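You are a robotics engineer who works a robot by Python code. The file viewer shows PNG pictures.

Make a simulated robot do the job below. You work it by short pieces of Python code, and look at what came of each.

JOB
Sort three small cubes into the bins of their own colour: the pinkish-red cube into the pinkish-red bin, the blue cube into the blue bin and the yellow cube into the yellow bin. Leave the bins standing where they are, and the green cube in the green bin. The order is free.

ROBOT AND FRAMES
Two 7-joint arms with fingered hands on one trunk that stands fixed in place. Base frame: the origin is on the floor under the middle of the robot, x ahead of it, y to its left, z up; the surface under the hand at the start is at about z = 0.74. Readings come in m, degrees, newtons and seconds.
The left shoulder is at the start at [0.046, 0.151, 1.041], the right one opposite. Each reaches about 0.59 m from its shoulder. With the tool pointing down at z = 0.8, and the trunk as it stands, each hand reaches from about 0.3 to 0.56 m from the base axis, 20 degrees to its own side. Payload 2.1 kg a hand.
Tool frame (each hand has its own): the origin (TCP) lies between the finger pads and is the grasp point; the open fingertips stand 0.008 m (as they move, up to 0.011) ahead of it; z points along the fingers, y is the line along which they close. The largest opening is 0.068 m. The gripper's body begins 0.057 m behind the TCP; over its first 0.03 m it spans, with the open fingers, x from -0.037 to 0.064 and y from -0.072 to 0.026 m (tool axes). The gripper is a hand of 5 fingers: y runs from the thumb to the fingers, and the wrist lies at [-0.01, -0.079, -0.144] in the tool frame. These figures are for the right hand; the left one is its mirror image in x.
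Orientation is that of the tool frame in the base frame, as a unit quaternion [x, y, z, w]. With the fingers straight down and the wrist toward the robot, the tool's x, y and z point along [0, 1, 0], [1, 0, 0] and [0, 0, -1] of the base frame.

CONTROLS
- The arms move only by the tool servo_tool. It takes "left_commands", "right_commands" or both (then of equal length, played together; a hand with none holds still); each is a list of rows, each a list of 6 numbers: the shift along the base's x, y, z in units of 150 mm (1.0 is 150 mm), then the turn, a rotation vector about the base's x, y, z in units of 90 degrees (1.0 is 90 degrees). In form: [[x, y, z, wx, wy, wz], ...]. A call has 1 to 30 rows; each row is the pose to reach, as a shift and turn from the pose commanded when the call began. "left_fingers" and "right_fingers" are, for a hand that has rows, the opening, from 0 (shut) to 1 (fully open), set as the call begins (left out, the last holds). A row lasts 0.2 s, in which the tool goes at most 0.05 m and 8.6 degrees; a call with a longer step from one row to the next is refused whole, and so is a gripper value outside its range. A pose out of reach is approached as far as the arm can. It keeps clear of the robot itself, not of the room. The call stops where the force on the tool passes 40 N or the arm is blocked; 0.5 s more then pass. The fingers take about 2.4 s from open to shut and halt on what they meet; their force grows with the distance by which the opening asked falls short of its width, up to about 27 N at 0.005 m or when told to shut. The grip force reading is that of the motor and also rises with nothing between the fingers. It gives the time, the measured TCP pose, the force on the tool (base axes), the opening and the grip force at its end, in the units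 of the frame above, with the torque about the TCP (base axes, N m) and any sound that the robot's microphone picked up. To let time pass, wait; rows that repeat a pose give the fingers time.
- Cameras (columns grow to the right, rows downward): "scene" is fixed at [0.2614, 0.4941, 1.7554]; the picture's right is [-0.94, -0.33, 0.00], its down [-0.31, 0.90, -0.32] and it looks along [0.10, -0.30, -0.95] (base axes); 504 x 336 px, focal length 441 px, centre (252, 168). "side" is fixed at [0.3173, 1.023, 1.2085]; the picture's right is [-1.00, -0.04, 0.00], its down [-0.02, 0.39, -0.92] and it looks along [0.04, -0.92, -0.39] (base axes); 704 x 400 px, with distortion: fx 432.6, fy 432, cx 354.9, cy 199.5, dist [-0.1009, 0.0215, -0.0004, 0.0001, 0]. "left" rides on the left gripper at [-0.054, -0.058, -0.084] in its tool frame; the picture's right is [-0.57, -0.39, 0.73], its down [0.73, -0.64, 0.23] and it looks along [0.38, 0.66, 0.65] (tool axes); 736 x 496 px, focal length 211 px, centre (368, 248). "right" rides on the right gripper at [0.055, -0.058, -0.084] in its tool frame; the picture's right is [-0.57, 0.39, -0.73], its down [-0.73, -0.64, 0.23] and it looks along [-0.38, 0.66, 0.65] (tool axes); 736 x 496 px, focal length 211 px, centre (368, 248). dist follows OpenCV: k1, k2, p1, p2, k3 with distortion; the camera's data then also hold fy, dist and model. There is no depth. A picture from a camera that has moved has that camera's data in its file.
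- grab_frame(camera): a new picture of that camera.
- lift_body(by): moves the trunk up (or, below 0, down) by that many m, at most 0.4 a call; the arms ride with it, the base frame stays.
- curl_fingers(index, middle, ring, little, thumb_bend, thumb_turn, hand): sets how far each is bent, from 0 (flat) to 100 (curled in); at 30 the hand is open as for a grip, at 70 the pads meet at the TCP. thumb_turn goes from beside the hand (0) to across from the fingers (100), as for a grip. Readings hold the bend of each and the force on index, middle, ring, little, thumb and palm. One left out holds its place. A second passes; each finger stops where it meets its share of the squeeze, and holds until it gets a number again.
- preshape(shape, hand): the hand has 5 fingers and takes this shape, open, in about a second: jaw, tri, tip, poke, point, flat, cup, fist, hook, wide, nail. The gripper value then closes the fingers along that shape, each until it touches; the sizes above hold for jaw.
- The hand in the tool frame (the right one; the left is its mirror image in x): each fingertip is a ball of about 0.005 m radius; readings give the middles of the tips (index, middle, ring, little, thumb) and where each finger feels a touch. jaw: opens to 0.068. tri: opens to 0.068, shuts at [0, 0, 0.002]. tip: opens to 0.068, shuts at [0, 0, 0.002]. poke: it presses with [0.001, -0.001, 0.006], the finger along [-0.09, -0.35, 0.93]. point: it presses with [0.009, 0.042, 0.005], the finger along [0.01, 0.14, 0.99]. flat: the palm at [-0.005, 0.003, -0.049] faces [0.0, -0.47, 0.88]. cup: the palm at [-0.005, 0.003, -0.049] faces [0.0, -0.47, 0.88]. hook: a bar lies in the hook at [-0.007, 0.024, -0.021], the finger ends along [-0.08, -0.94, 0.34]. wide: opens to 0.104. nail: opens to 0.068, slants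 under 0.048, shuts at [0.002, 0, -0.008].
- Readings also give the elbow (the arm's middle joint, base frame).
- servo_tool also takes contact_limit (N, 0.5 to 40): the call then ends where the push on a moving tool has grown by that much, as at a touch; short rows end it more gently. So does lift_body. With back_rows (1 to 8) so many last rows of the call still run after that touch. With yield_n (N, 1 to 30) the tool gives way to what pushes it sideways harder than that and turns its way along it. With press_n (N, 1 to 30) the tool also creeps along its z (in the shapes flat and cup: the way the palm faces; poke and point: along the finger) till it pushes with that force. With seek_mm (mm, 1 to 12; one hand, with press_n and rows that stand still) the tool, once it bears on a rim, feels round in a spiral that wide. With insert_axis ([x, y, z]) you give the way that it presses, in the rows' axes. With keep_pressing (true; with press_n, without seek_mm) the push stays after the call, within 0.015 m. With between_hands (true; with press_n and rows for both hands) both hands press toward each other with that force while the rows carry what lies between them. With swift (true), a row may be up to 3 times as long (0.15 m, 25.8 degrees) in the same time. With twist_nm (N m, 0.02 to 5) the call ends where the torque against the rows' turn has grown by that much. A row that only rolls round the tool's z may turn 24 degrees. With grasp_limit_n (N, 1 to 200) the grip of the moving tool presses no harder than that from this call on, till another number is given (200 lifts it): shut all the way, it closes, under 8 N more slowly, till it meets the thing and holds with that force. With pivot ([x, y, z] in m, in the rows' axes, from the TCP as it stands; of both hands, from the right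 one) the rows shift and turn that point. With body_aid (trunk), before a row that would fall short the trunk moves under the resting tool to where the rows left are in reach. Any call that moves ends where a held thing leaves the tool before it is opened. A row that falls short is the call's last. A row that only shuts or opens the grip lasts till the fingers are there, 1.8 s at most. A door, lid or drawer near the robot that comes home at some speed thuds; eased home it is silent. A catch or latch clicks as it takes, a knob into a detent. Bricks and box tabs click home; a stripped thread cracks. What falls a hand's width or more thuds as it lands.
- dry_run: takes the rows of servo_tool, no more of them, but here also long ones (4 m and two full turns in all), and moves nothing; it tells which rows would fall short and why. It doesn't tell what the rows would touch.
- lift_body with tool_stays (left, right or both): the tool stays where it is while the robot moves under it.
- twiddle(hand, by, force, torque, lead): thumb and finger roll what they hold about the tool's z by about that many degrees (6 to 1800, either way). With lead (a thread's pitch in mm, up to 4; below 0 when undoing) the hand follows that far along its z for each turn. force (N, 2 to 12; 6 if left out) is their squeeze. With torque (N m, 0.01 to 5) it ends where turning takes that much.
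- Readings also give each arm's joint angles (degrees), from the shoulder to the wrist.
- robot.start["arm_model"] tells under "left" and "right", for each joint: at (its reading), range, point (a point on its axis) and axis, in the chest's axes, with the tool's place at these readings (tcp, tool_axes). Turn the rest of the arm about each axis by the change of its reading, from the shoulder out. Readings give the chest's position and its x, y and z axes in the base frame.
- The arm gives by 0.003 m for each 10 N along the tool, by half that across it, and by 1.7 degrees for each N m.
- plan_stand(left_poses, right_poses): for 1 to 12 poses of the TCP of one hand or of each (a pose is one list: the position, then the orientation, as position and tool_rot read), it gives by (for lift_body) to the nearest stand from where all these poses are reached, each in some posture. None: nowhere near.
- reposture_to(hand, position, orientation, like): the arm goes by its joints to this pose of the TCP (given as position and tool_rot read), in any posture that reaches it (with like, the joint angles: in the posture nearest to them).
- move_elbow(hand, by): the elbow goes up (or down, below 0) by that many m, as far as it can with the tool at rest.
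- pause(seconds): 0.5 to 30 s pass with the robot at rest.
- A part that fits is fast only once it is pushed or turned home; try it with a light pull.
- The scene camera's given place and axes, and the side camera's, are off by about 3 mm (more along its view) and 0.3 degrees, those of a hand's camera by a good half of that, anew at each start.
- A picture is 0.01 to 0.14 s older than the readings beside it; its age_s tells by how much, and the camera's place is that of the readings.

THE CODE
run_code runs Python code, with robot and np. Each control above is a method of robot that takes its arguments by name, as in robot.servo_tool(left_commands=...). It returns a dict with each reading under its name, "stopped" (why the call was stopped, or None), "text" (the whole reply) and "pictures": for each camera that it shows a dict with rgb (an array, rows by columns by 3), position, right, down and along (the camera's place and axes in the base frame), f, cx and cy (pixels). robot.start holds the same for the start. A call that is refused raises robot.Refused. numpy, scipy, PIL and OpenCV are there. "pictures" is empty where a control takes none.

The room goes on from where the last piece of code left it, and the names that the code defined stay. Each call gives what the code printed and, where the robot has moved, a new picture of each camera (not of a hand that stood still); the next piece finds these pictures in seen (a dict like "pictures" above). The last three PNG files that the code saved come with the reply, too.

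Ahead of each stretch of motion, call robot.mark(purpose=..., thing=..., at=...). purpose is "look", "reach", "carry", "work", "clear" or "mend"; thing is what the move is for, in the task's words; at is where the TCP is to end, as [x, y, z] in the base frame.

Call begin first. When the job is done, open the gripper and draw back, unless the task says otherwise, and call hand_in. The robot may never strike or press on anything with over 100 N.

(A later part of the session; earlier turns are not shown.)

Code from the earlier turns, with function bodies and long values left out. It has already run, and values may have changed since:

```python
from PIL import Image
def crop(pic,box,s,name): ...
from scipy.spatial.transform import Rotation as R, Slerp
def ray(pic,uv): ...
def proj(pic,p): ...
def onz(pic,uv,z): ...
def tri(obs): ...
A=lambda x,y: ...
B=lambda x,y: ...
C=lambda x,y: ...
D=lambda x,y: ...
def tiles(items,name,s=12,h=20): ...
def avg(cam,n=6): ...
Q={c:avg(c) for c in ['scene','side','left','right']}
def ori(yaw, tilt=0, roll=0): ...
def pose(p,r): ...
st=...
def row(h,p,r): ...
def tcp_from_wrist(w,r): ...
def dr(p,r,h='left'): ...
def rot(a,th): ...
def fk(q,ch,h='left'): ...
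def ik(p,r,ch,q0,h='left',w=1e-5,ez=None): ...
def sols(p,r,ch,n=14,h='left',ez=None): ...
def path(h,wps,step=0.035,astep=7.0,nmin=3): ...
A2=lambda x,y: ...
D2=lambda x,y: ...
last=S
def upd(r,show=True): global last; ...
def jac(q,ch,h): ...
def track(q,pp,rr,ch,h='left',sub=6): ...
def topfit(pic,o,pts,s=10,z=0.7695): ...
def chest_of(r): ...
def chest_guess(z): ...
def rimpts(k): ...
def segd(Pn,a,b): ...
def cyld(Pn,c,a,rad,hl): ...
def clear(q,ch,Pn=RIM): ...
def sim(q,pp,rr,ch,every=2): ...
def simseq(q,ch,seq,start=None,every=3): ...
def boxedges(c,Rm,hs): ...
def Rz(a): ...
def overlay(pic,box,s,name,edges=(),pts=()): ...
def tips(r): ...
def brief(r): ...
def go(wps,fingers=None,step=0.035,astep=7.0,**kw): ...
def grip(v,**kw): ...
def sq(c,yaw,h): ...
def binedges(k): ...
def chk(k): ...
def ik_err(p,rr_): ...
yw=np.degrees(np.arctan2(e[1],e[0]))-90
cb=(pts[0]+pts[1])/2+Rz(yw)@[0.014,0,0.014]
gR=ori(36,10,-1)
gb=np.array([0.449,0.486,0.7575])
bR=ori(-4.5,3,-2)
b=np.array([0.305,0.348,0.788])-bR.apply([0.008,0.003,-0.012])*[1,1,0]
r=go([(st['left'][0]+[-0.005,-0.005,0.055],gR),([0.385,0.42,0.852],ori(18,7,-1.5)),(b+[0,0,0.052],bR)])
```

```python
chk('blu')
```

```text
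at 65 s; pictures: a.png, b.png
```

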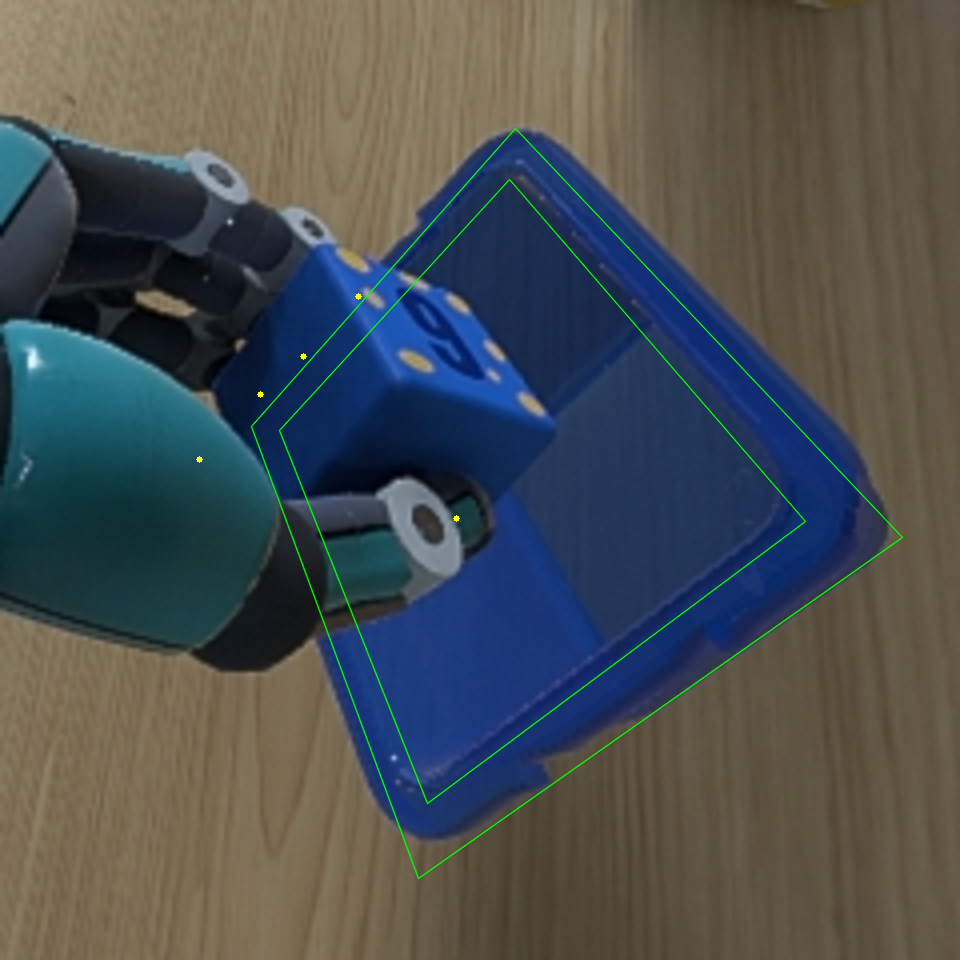

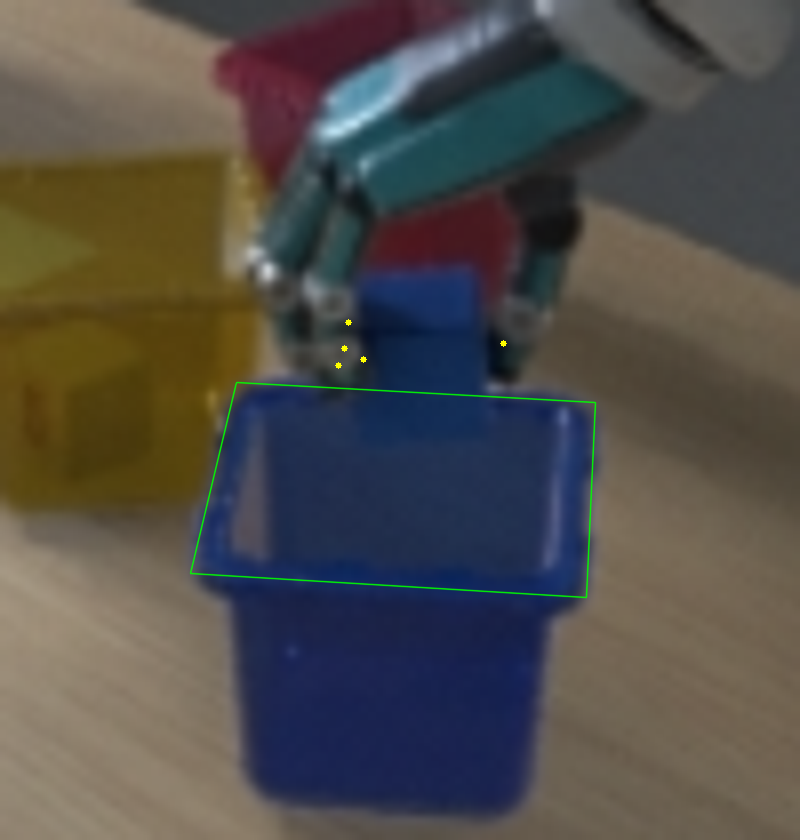

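```python
b=np.array([0.3035,0.340,0.788])
r=go([(b,bR)],step=0.016)
if r['stopped'] is None:
    robot.mark(purpose='clear',thing='blue cube',at=[0.23,0.38,0.95])
    r=grip(0.50); print(r.get('left_touch'))
    if max(r['left_finger forces'])<0.5:
        r=go([(st['left'][0]+[0,0,0.05],bR)],step=0.025)
        if r['stopped'] is None:
            wps=[([0.23,0.38,0.95],ori(0,15))]
            simseq(last['left_joint angles'],chest_of(last),[wps])
            r=go(wps,fingers=1.0,step=0.025)
```

```text
stopped None position [0.3048, 0.3417, 0.7878]; wrist_force [-0.3, 0.7, -1.1]; gripper_width 0.0236; gripper_force 10.2; bend [56.0, 57.0, 58.0, 64.0, 53.0, 100.0]; finger forces [4.7, 3.4, 1.9, 0.0, 10.0, 0.1]; fingertips [[-0.004, 0.0162, 0.0024], [0.0091, 0.0161, 0.0014], [0.0189, 0.0167, 0.0002], [0.0281, 0.011, -0.0077], [-0.0001, -0.0188, 0.0014]]; joint angles [110.2, 109.8, -98.7, 117.5, 86.0, -51.4, 4.6]; elbow [0.0132, 0.3674, 0.9226];
{'clock': 66.0, "left joints allow a turn about the tool's z of": [170.0, -160.0], 'chest position': [0.0433, 0.0005, 0.9382]}
stopped None position [0.3048, 0.3407, 0.7884]; wrist_force [-0.6, 0.0, 2.2]; gripper_width 0.0361; gripper_force 0.1; bend [50.0, 54.0, 52.0, 59.0, 42.0, 100.0]; finger forces [0.1, 8.4, 0.0, 0.1, 8.7, 0.1]; fingertips [[-0.0037, 0.0211, 0.0029], [0.007, 0.0191, 0.0021], [0.018, 0.0216, 0.0001], [0.0281, 0.0161, -0.0077], [0.0002, -0.0195, 0.0003]]; joint angles [110.3, 109.5, -98.3, 117.2, 86.4, -52.2, 4.5]; elbow [0.0134, 0.365, 0.9211];
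{'clock': 67.8, "left joints allow a turn about the tool's z of": [170.0, -160.0], 'chest position': [0.0431, 0.0003, 0.9382]}
[None, [0.0065, 0.0385, -0.0185], None, None, [0.0009, -0.0324, -0.012]]
at 68 s; pictures: scene, left, side
```

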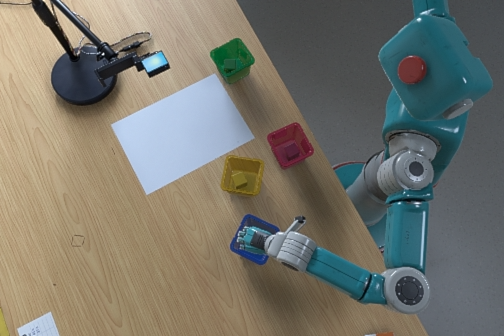

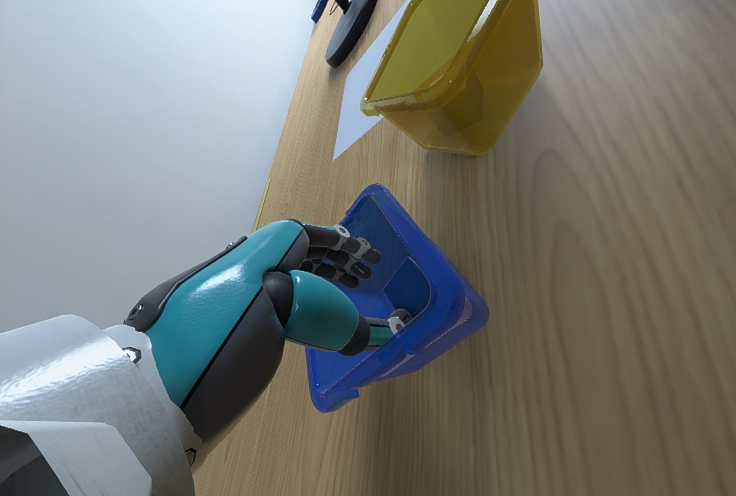

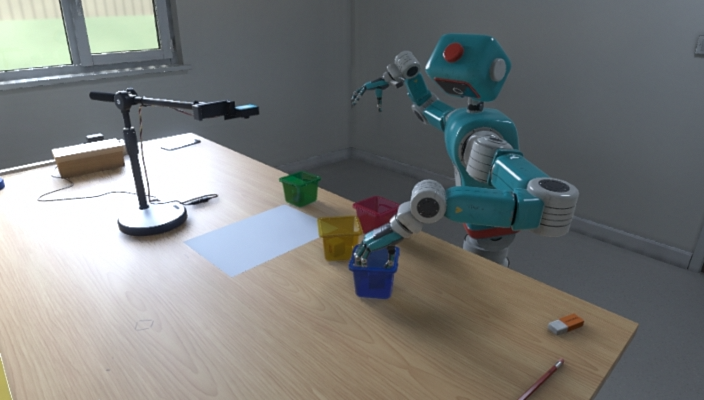

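```python
Tx=avg('scene');Sx=avg('side')
bx=(40,20,330,280)
Image.fromarray(np.hstack([np.array(Image.fromarray(p_['rgb']).crop(bx).resize((870,780),Image.BICUBIC)) for p_ in (Q['scene'],Tx)])).save('a.png')
crop(Sx,(260,160,430,310),6,'b.png'); crop(Tx,(200,110,330,280),6,'c.png')
```

```text
at 68 s; pictures: a.png, b.png, c.png
```

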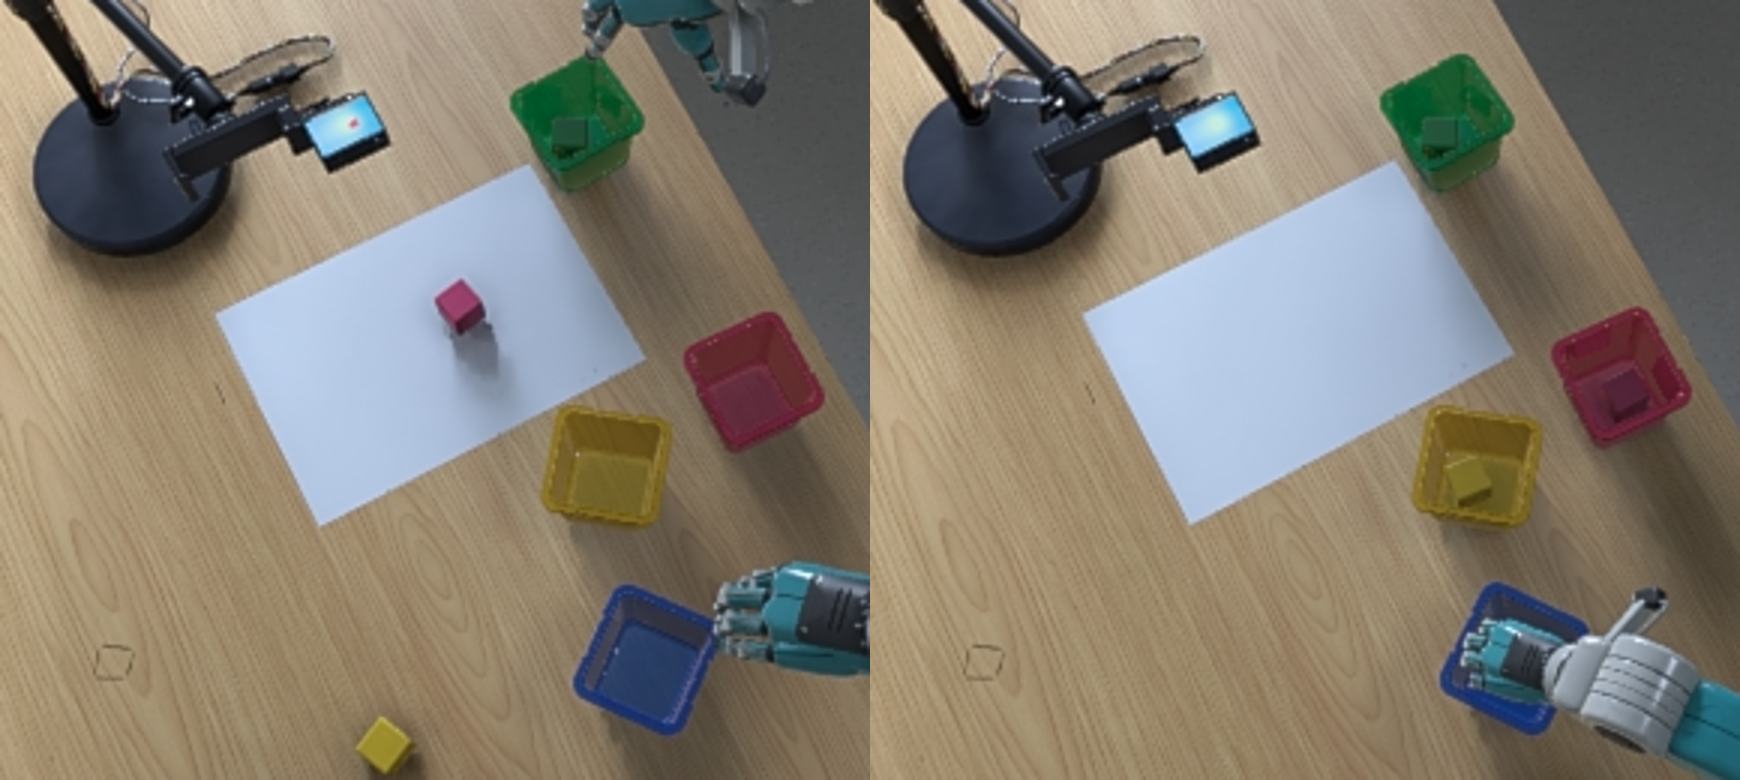

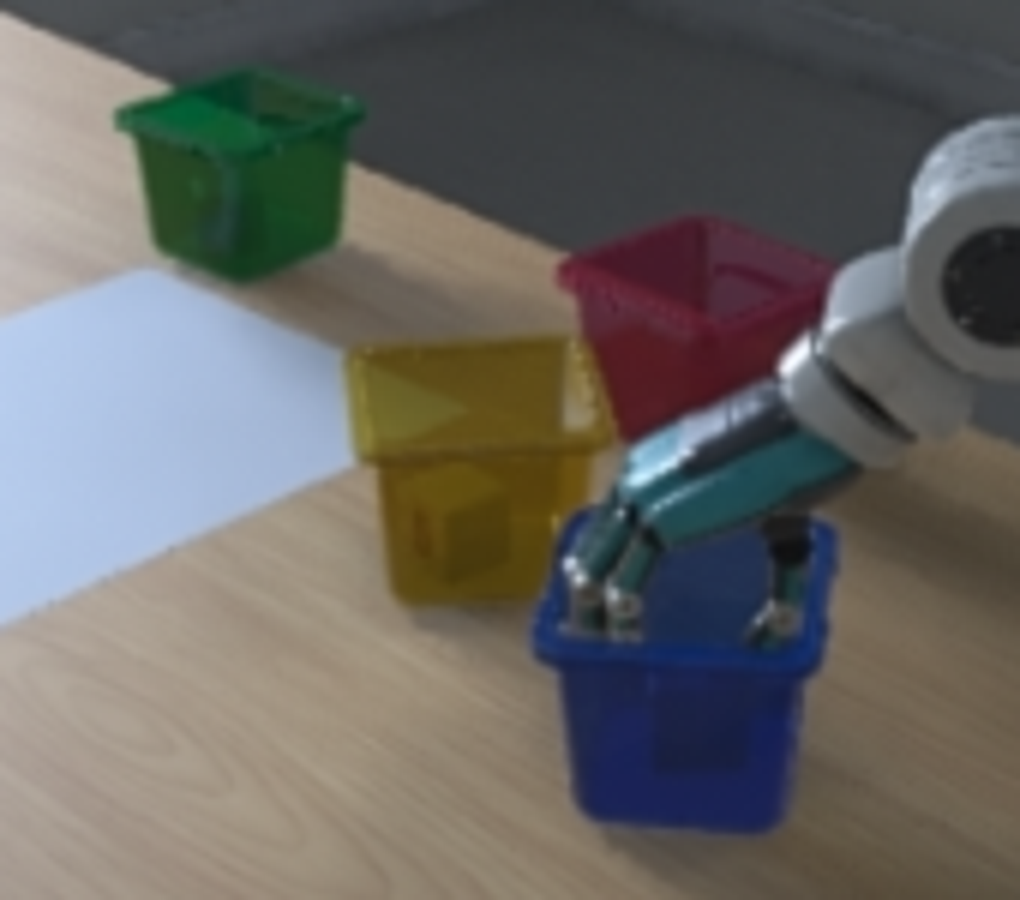

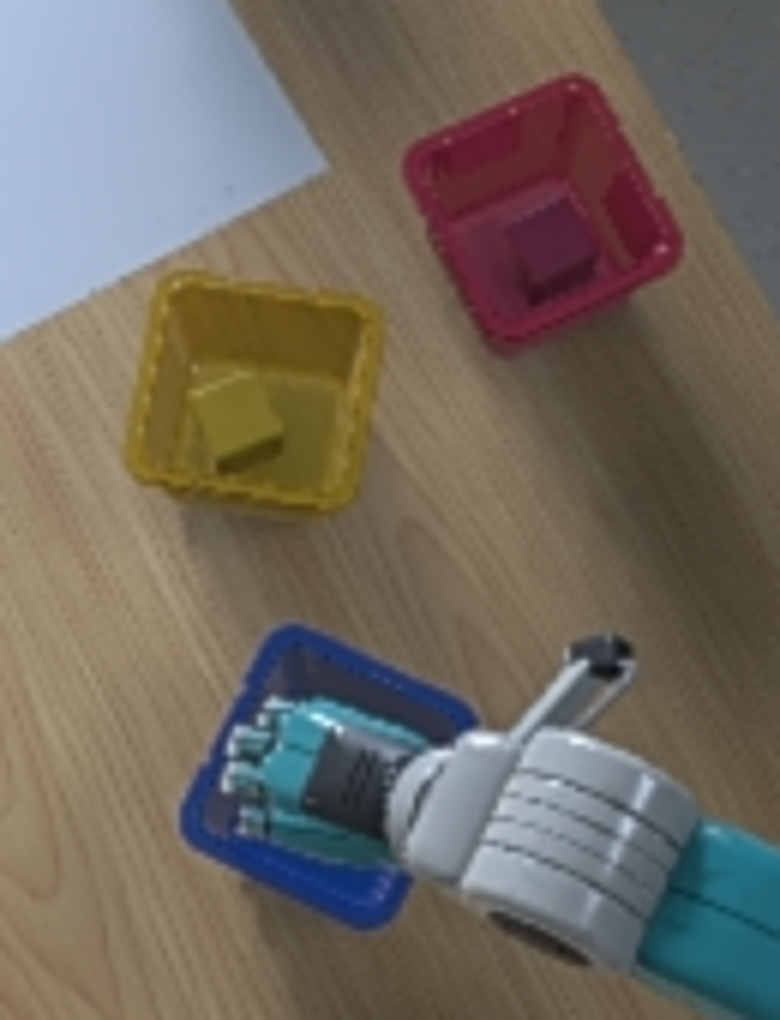

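```python
robot.mark(purpose='mend',thing='fingers bearing on the blue bin',at=[0.305,0.341,0.788])
r=grip(0.35); print(r.get('left_touch'))
if max(r['left_finger forces'])<0.5:
    robot.mark(purpose='clear',thing='blue cube',at=[0.23,0.38,0.95])
    r=go([(st['left'][0]+[0,0,0.05],bR)],step=0.025)
    if r['stopped'] is None and max(r['left_finger forces'])<0.5:
        wps=[([0.23,0.38,0.95],ori(0,15))]
        simseq(last['left_joint angles'],chest_of(last),[wps])
        r=go(wps,fingers=1.0,step=0.02)
```

```text
stopped None position [0.3051, 0.3415, 0.7876]; wrist_force [0.0, 0.3, 0.2]; gripper_width 0.023; gripper_force 0.0; bend [57.0, 57.0, 56.0, 56.0, 57.0, 100.0]; finger forces [0.0, 0.1, 0.0, 0.0, 0.0, 0.0]; fingertips [[-0.0044, 0.0162, 0.0017], [0.0072, 0.0161, 0.0032], [0.0184, 0.0167, -0.0001], [0.028, 0.0179, -0.0084], [0.0001, -0.0171, 0.0027]]; joint angles [110.2, 109.5, -98.4, 117.2, 86.4, -52.1, 4.5]; elbow [0.0134, 0.365, 0.9211];
{'clock': 68.9, "left joints allow a turn about the tool's z of": [170.0, -160.0], 'chest position': [0.0433, 0.0004, 0.9382]}
None
stopped None position [0.3049, 0.3419, 0.8378]; wrist_force [-0.7, 0.2, -0.2]; gripper_width 0.0235; gripper_force 0.0; bend [57.0, 57.0, 56.0, 56.0, 57.0, 100.0]; finger forces [0.0, 0.0, 0.0, 0.0, 0.2, 0.0]; fingertips [[-0.0044, 0.0162, 0.0017], [0.0074, 0.0164, 0.0018], [0.0184, 0.0167, -0.0001], [0.028, 0.0179, -0.0084], [0.0001, -0.0171, 0.0027]]; joint angles [112.8, 108.0, -87.4, 116.1, 91.8, -64.0, 4.3]; elbow [0.0175, 0.3639, 0.9258];
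{'clock': 70.1, "left joints allow a turn about the tool's z of": [170.0, -90.0], 'chest position': [0.0433, 0.0004, 0.9382]}
[0.296 0.346 0.851] [114. 110. -85. 117.  93. -67.   3.] el [0.008 0.365 0.927] err 0.000 up 0.181 el 0.219 fore 0.155 wr 0.111 cam 0.112 head 0.362
[0.248 0.371 0.923] [121. 117. -68. 115. 101. -81.  -1.] el [-0.017  0.356  0.919] err 0.000 up 0.181 el 0.241 fore 0.230 wr 0.190 cam 0.189 head 0.411
[0.23 0.38 0.95] [122. 117. -61. 111. 103. -86.  -3.] el [-0.019  0.356  0.919] err 0.000 up 0.181 el 0.244 fore 0.251 wr 0.222 cam 0.219 head 0.432
--
stopped None position [0.2279, 0.3786, 0.95]; wrist_force [-0.8, -0.1, 0.5]; gripper_width 0.0631; gripper_force 0.0; bend [31.0, 31.0, 30.0, 30.0, 33.0, 97.0]; finger forces [0.0, 0.1, 0.0, 0.0, 0.0, 0.0]; fingertips [[-0.0038, 0.0387, 0.0015], [0.0079, 0.0379, 0.0018], [0.0181, 0.0391, -0.0007], [0.0279, 0.0369, -0.013], [-0.0001, -0.0387, 0.0008]]; joint angles [126.0, 116.5, -63.3, 111.6, 101.9, -87.6, -2.0]; elbow [-0.0165, 0.3563, 0.9104];
{'clock': 72.4, "left joints allow a turn about the tool's z of": [70.0, -210.0], 'chest position': [0.0428, 0.0005, 0.938]}
at 72 s; pictures: scene, left, side
```

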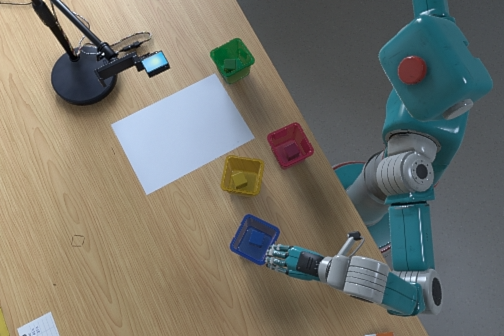

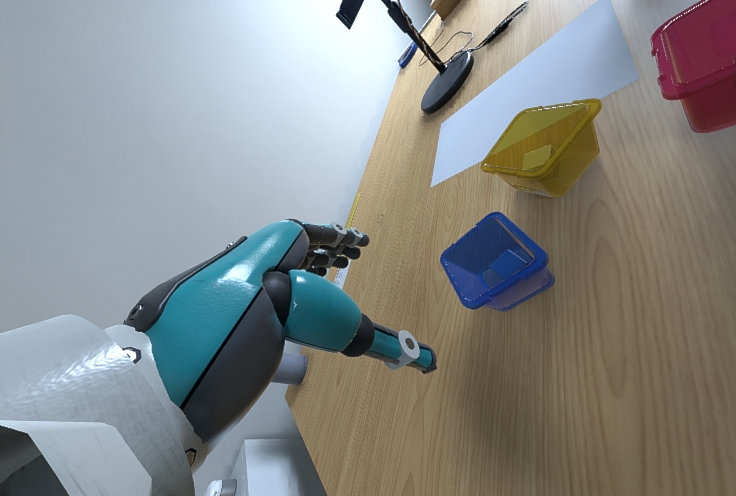

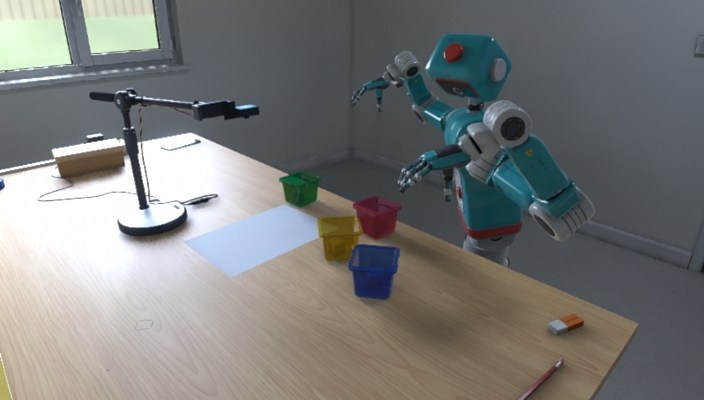

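```python
Tx=avg('scene'); bx=(190,25,330,280)
Image.fromarray(np.hstack([np.array(Image.fromarray(p_['rgb']).crop(bx).resize((560,1020),Image.BICUBIC)) for p_ in (Q['scene'],Tx)])).save('a.png')
```

```text
at 72 s; pictures: a.png
```

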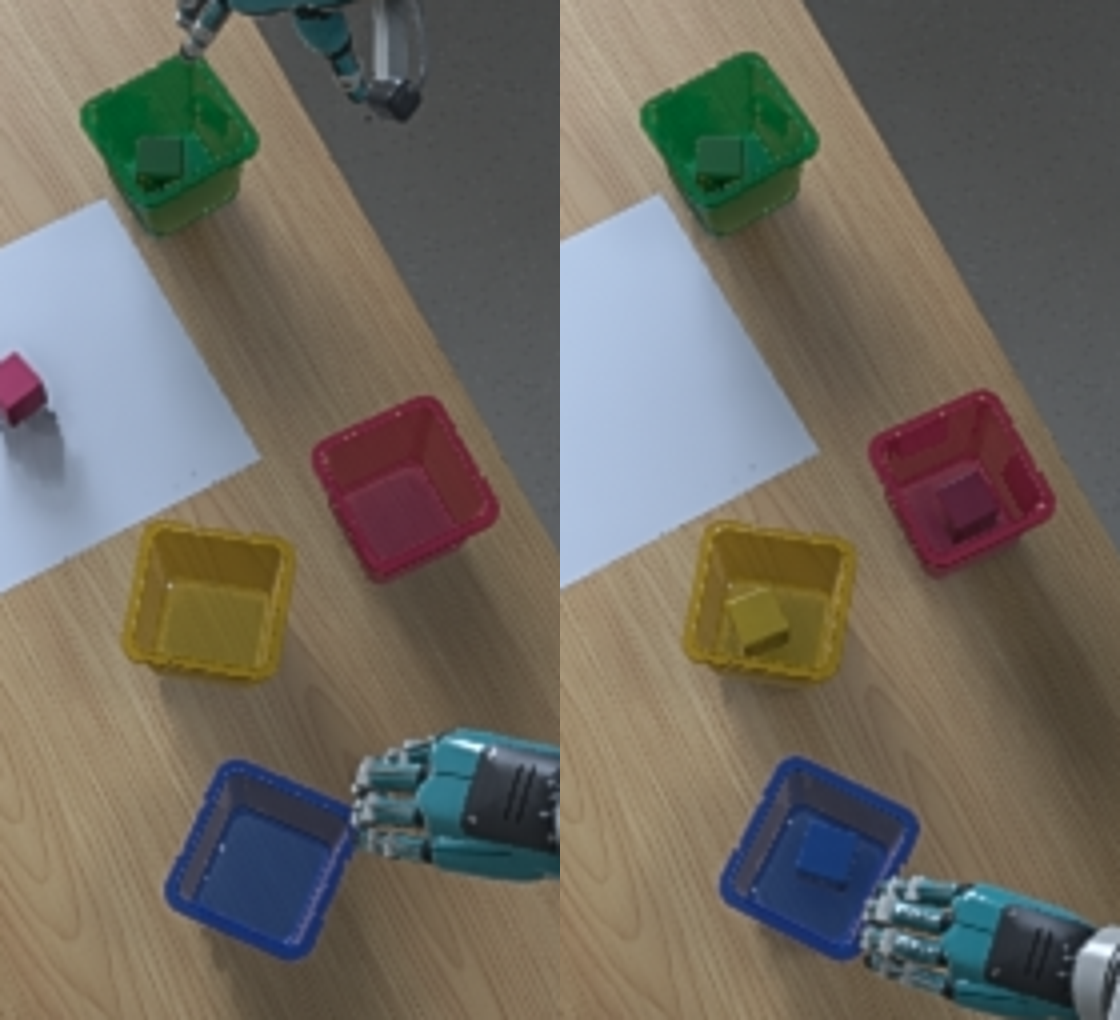

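Request:
hand_in()

```text
Handed in.
```

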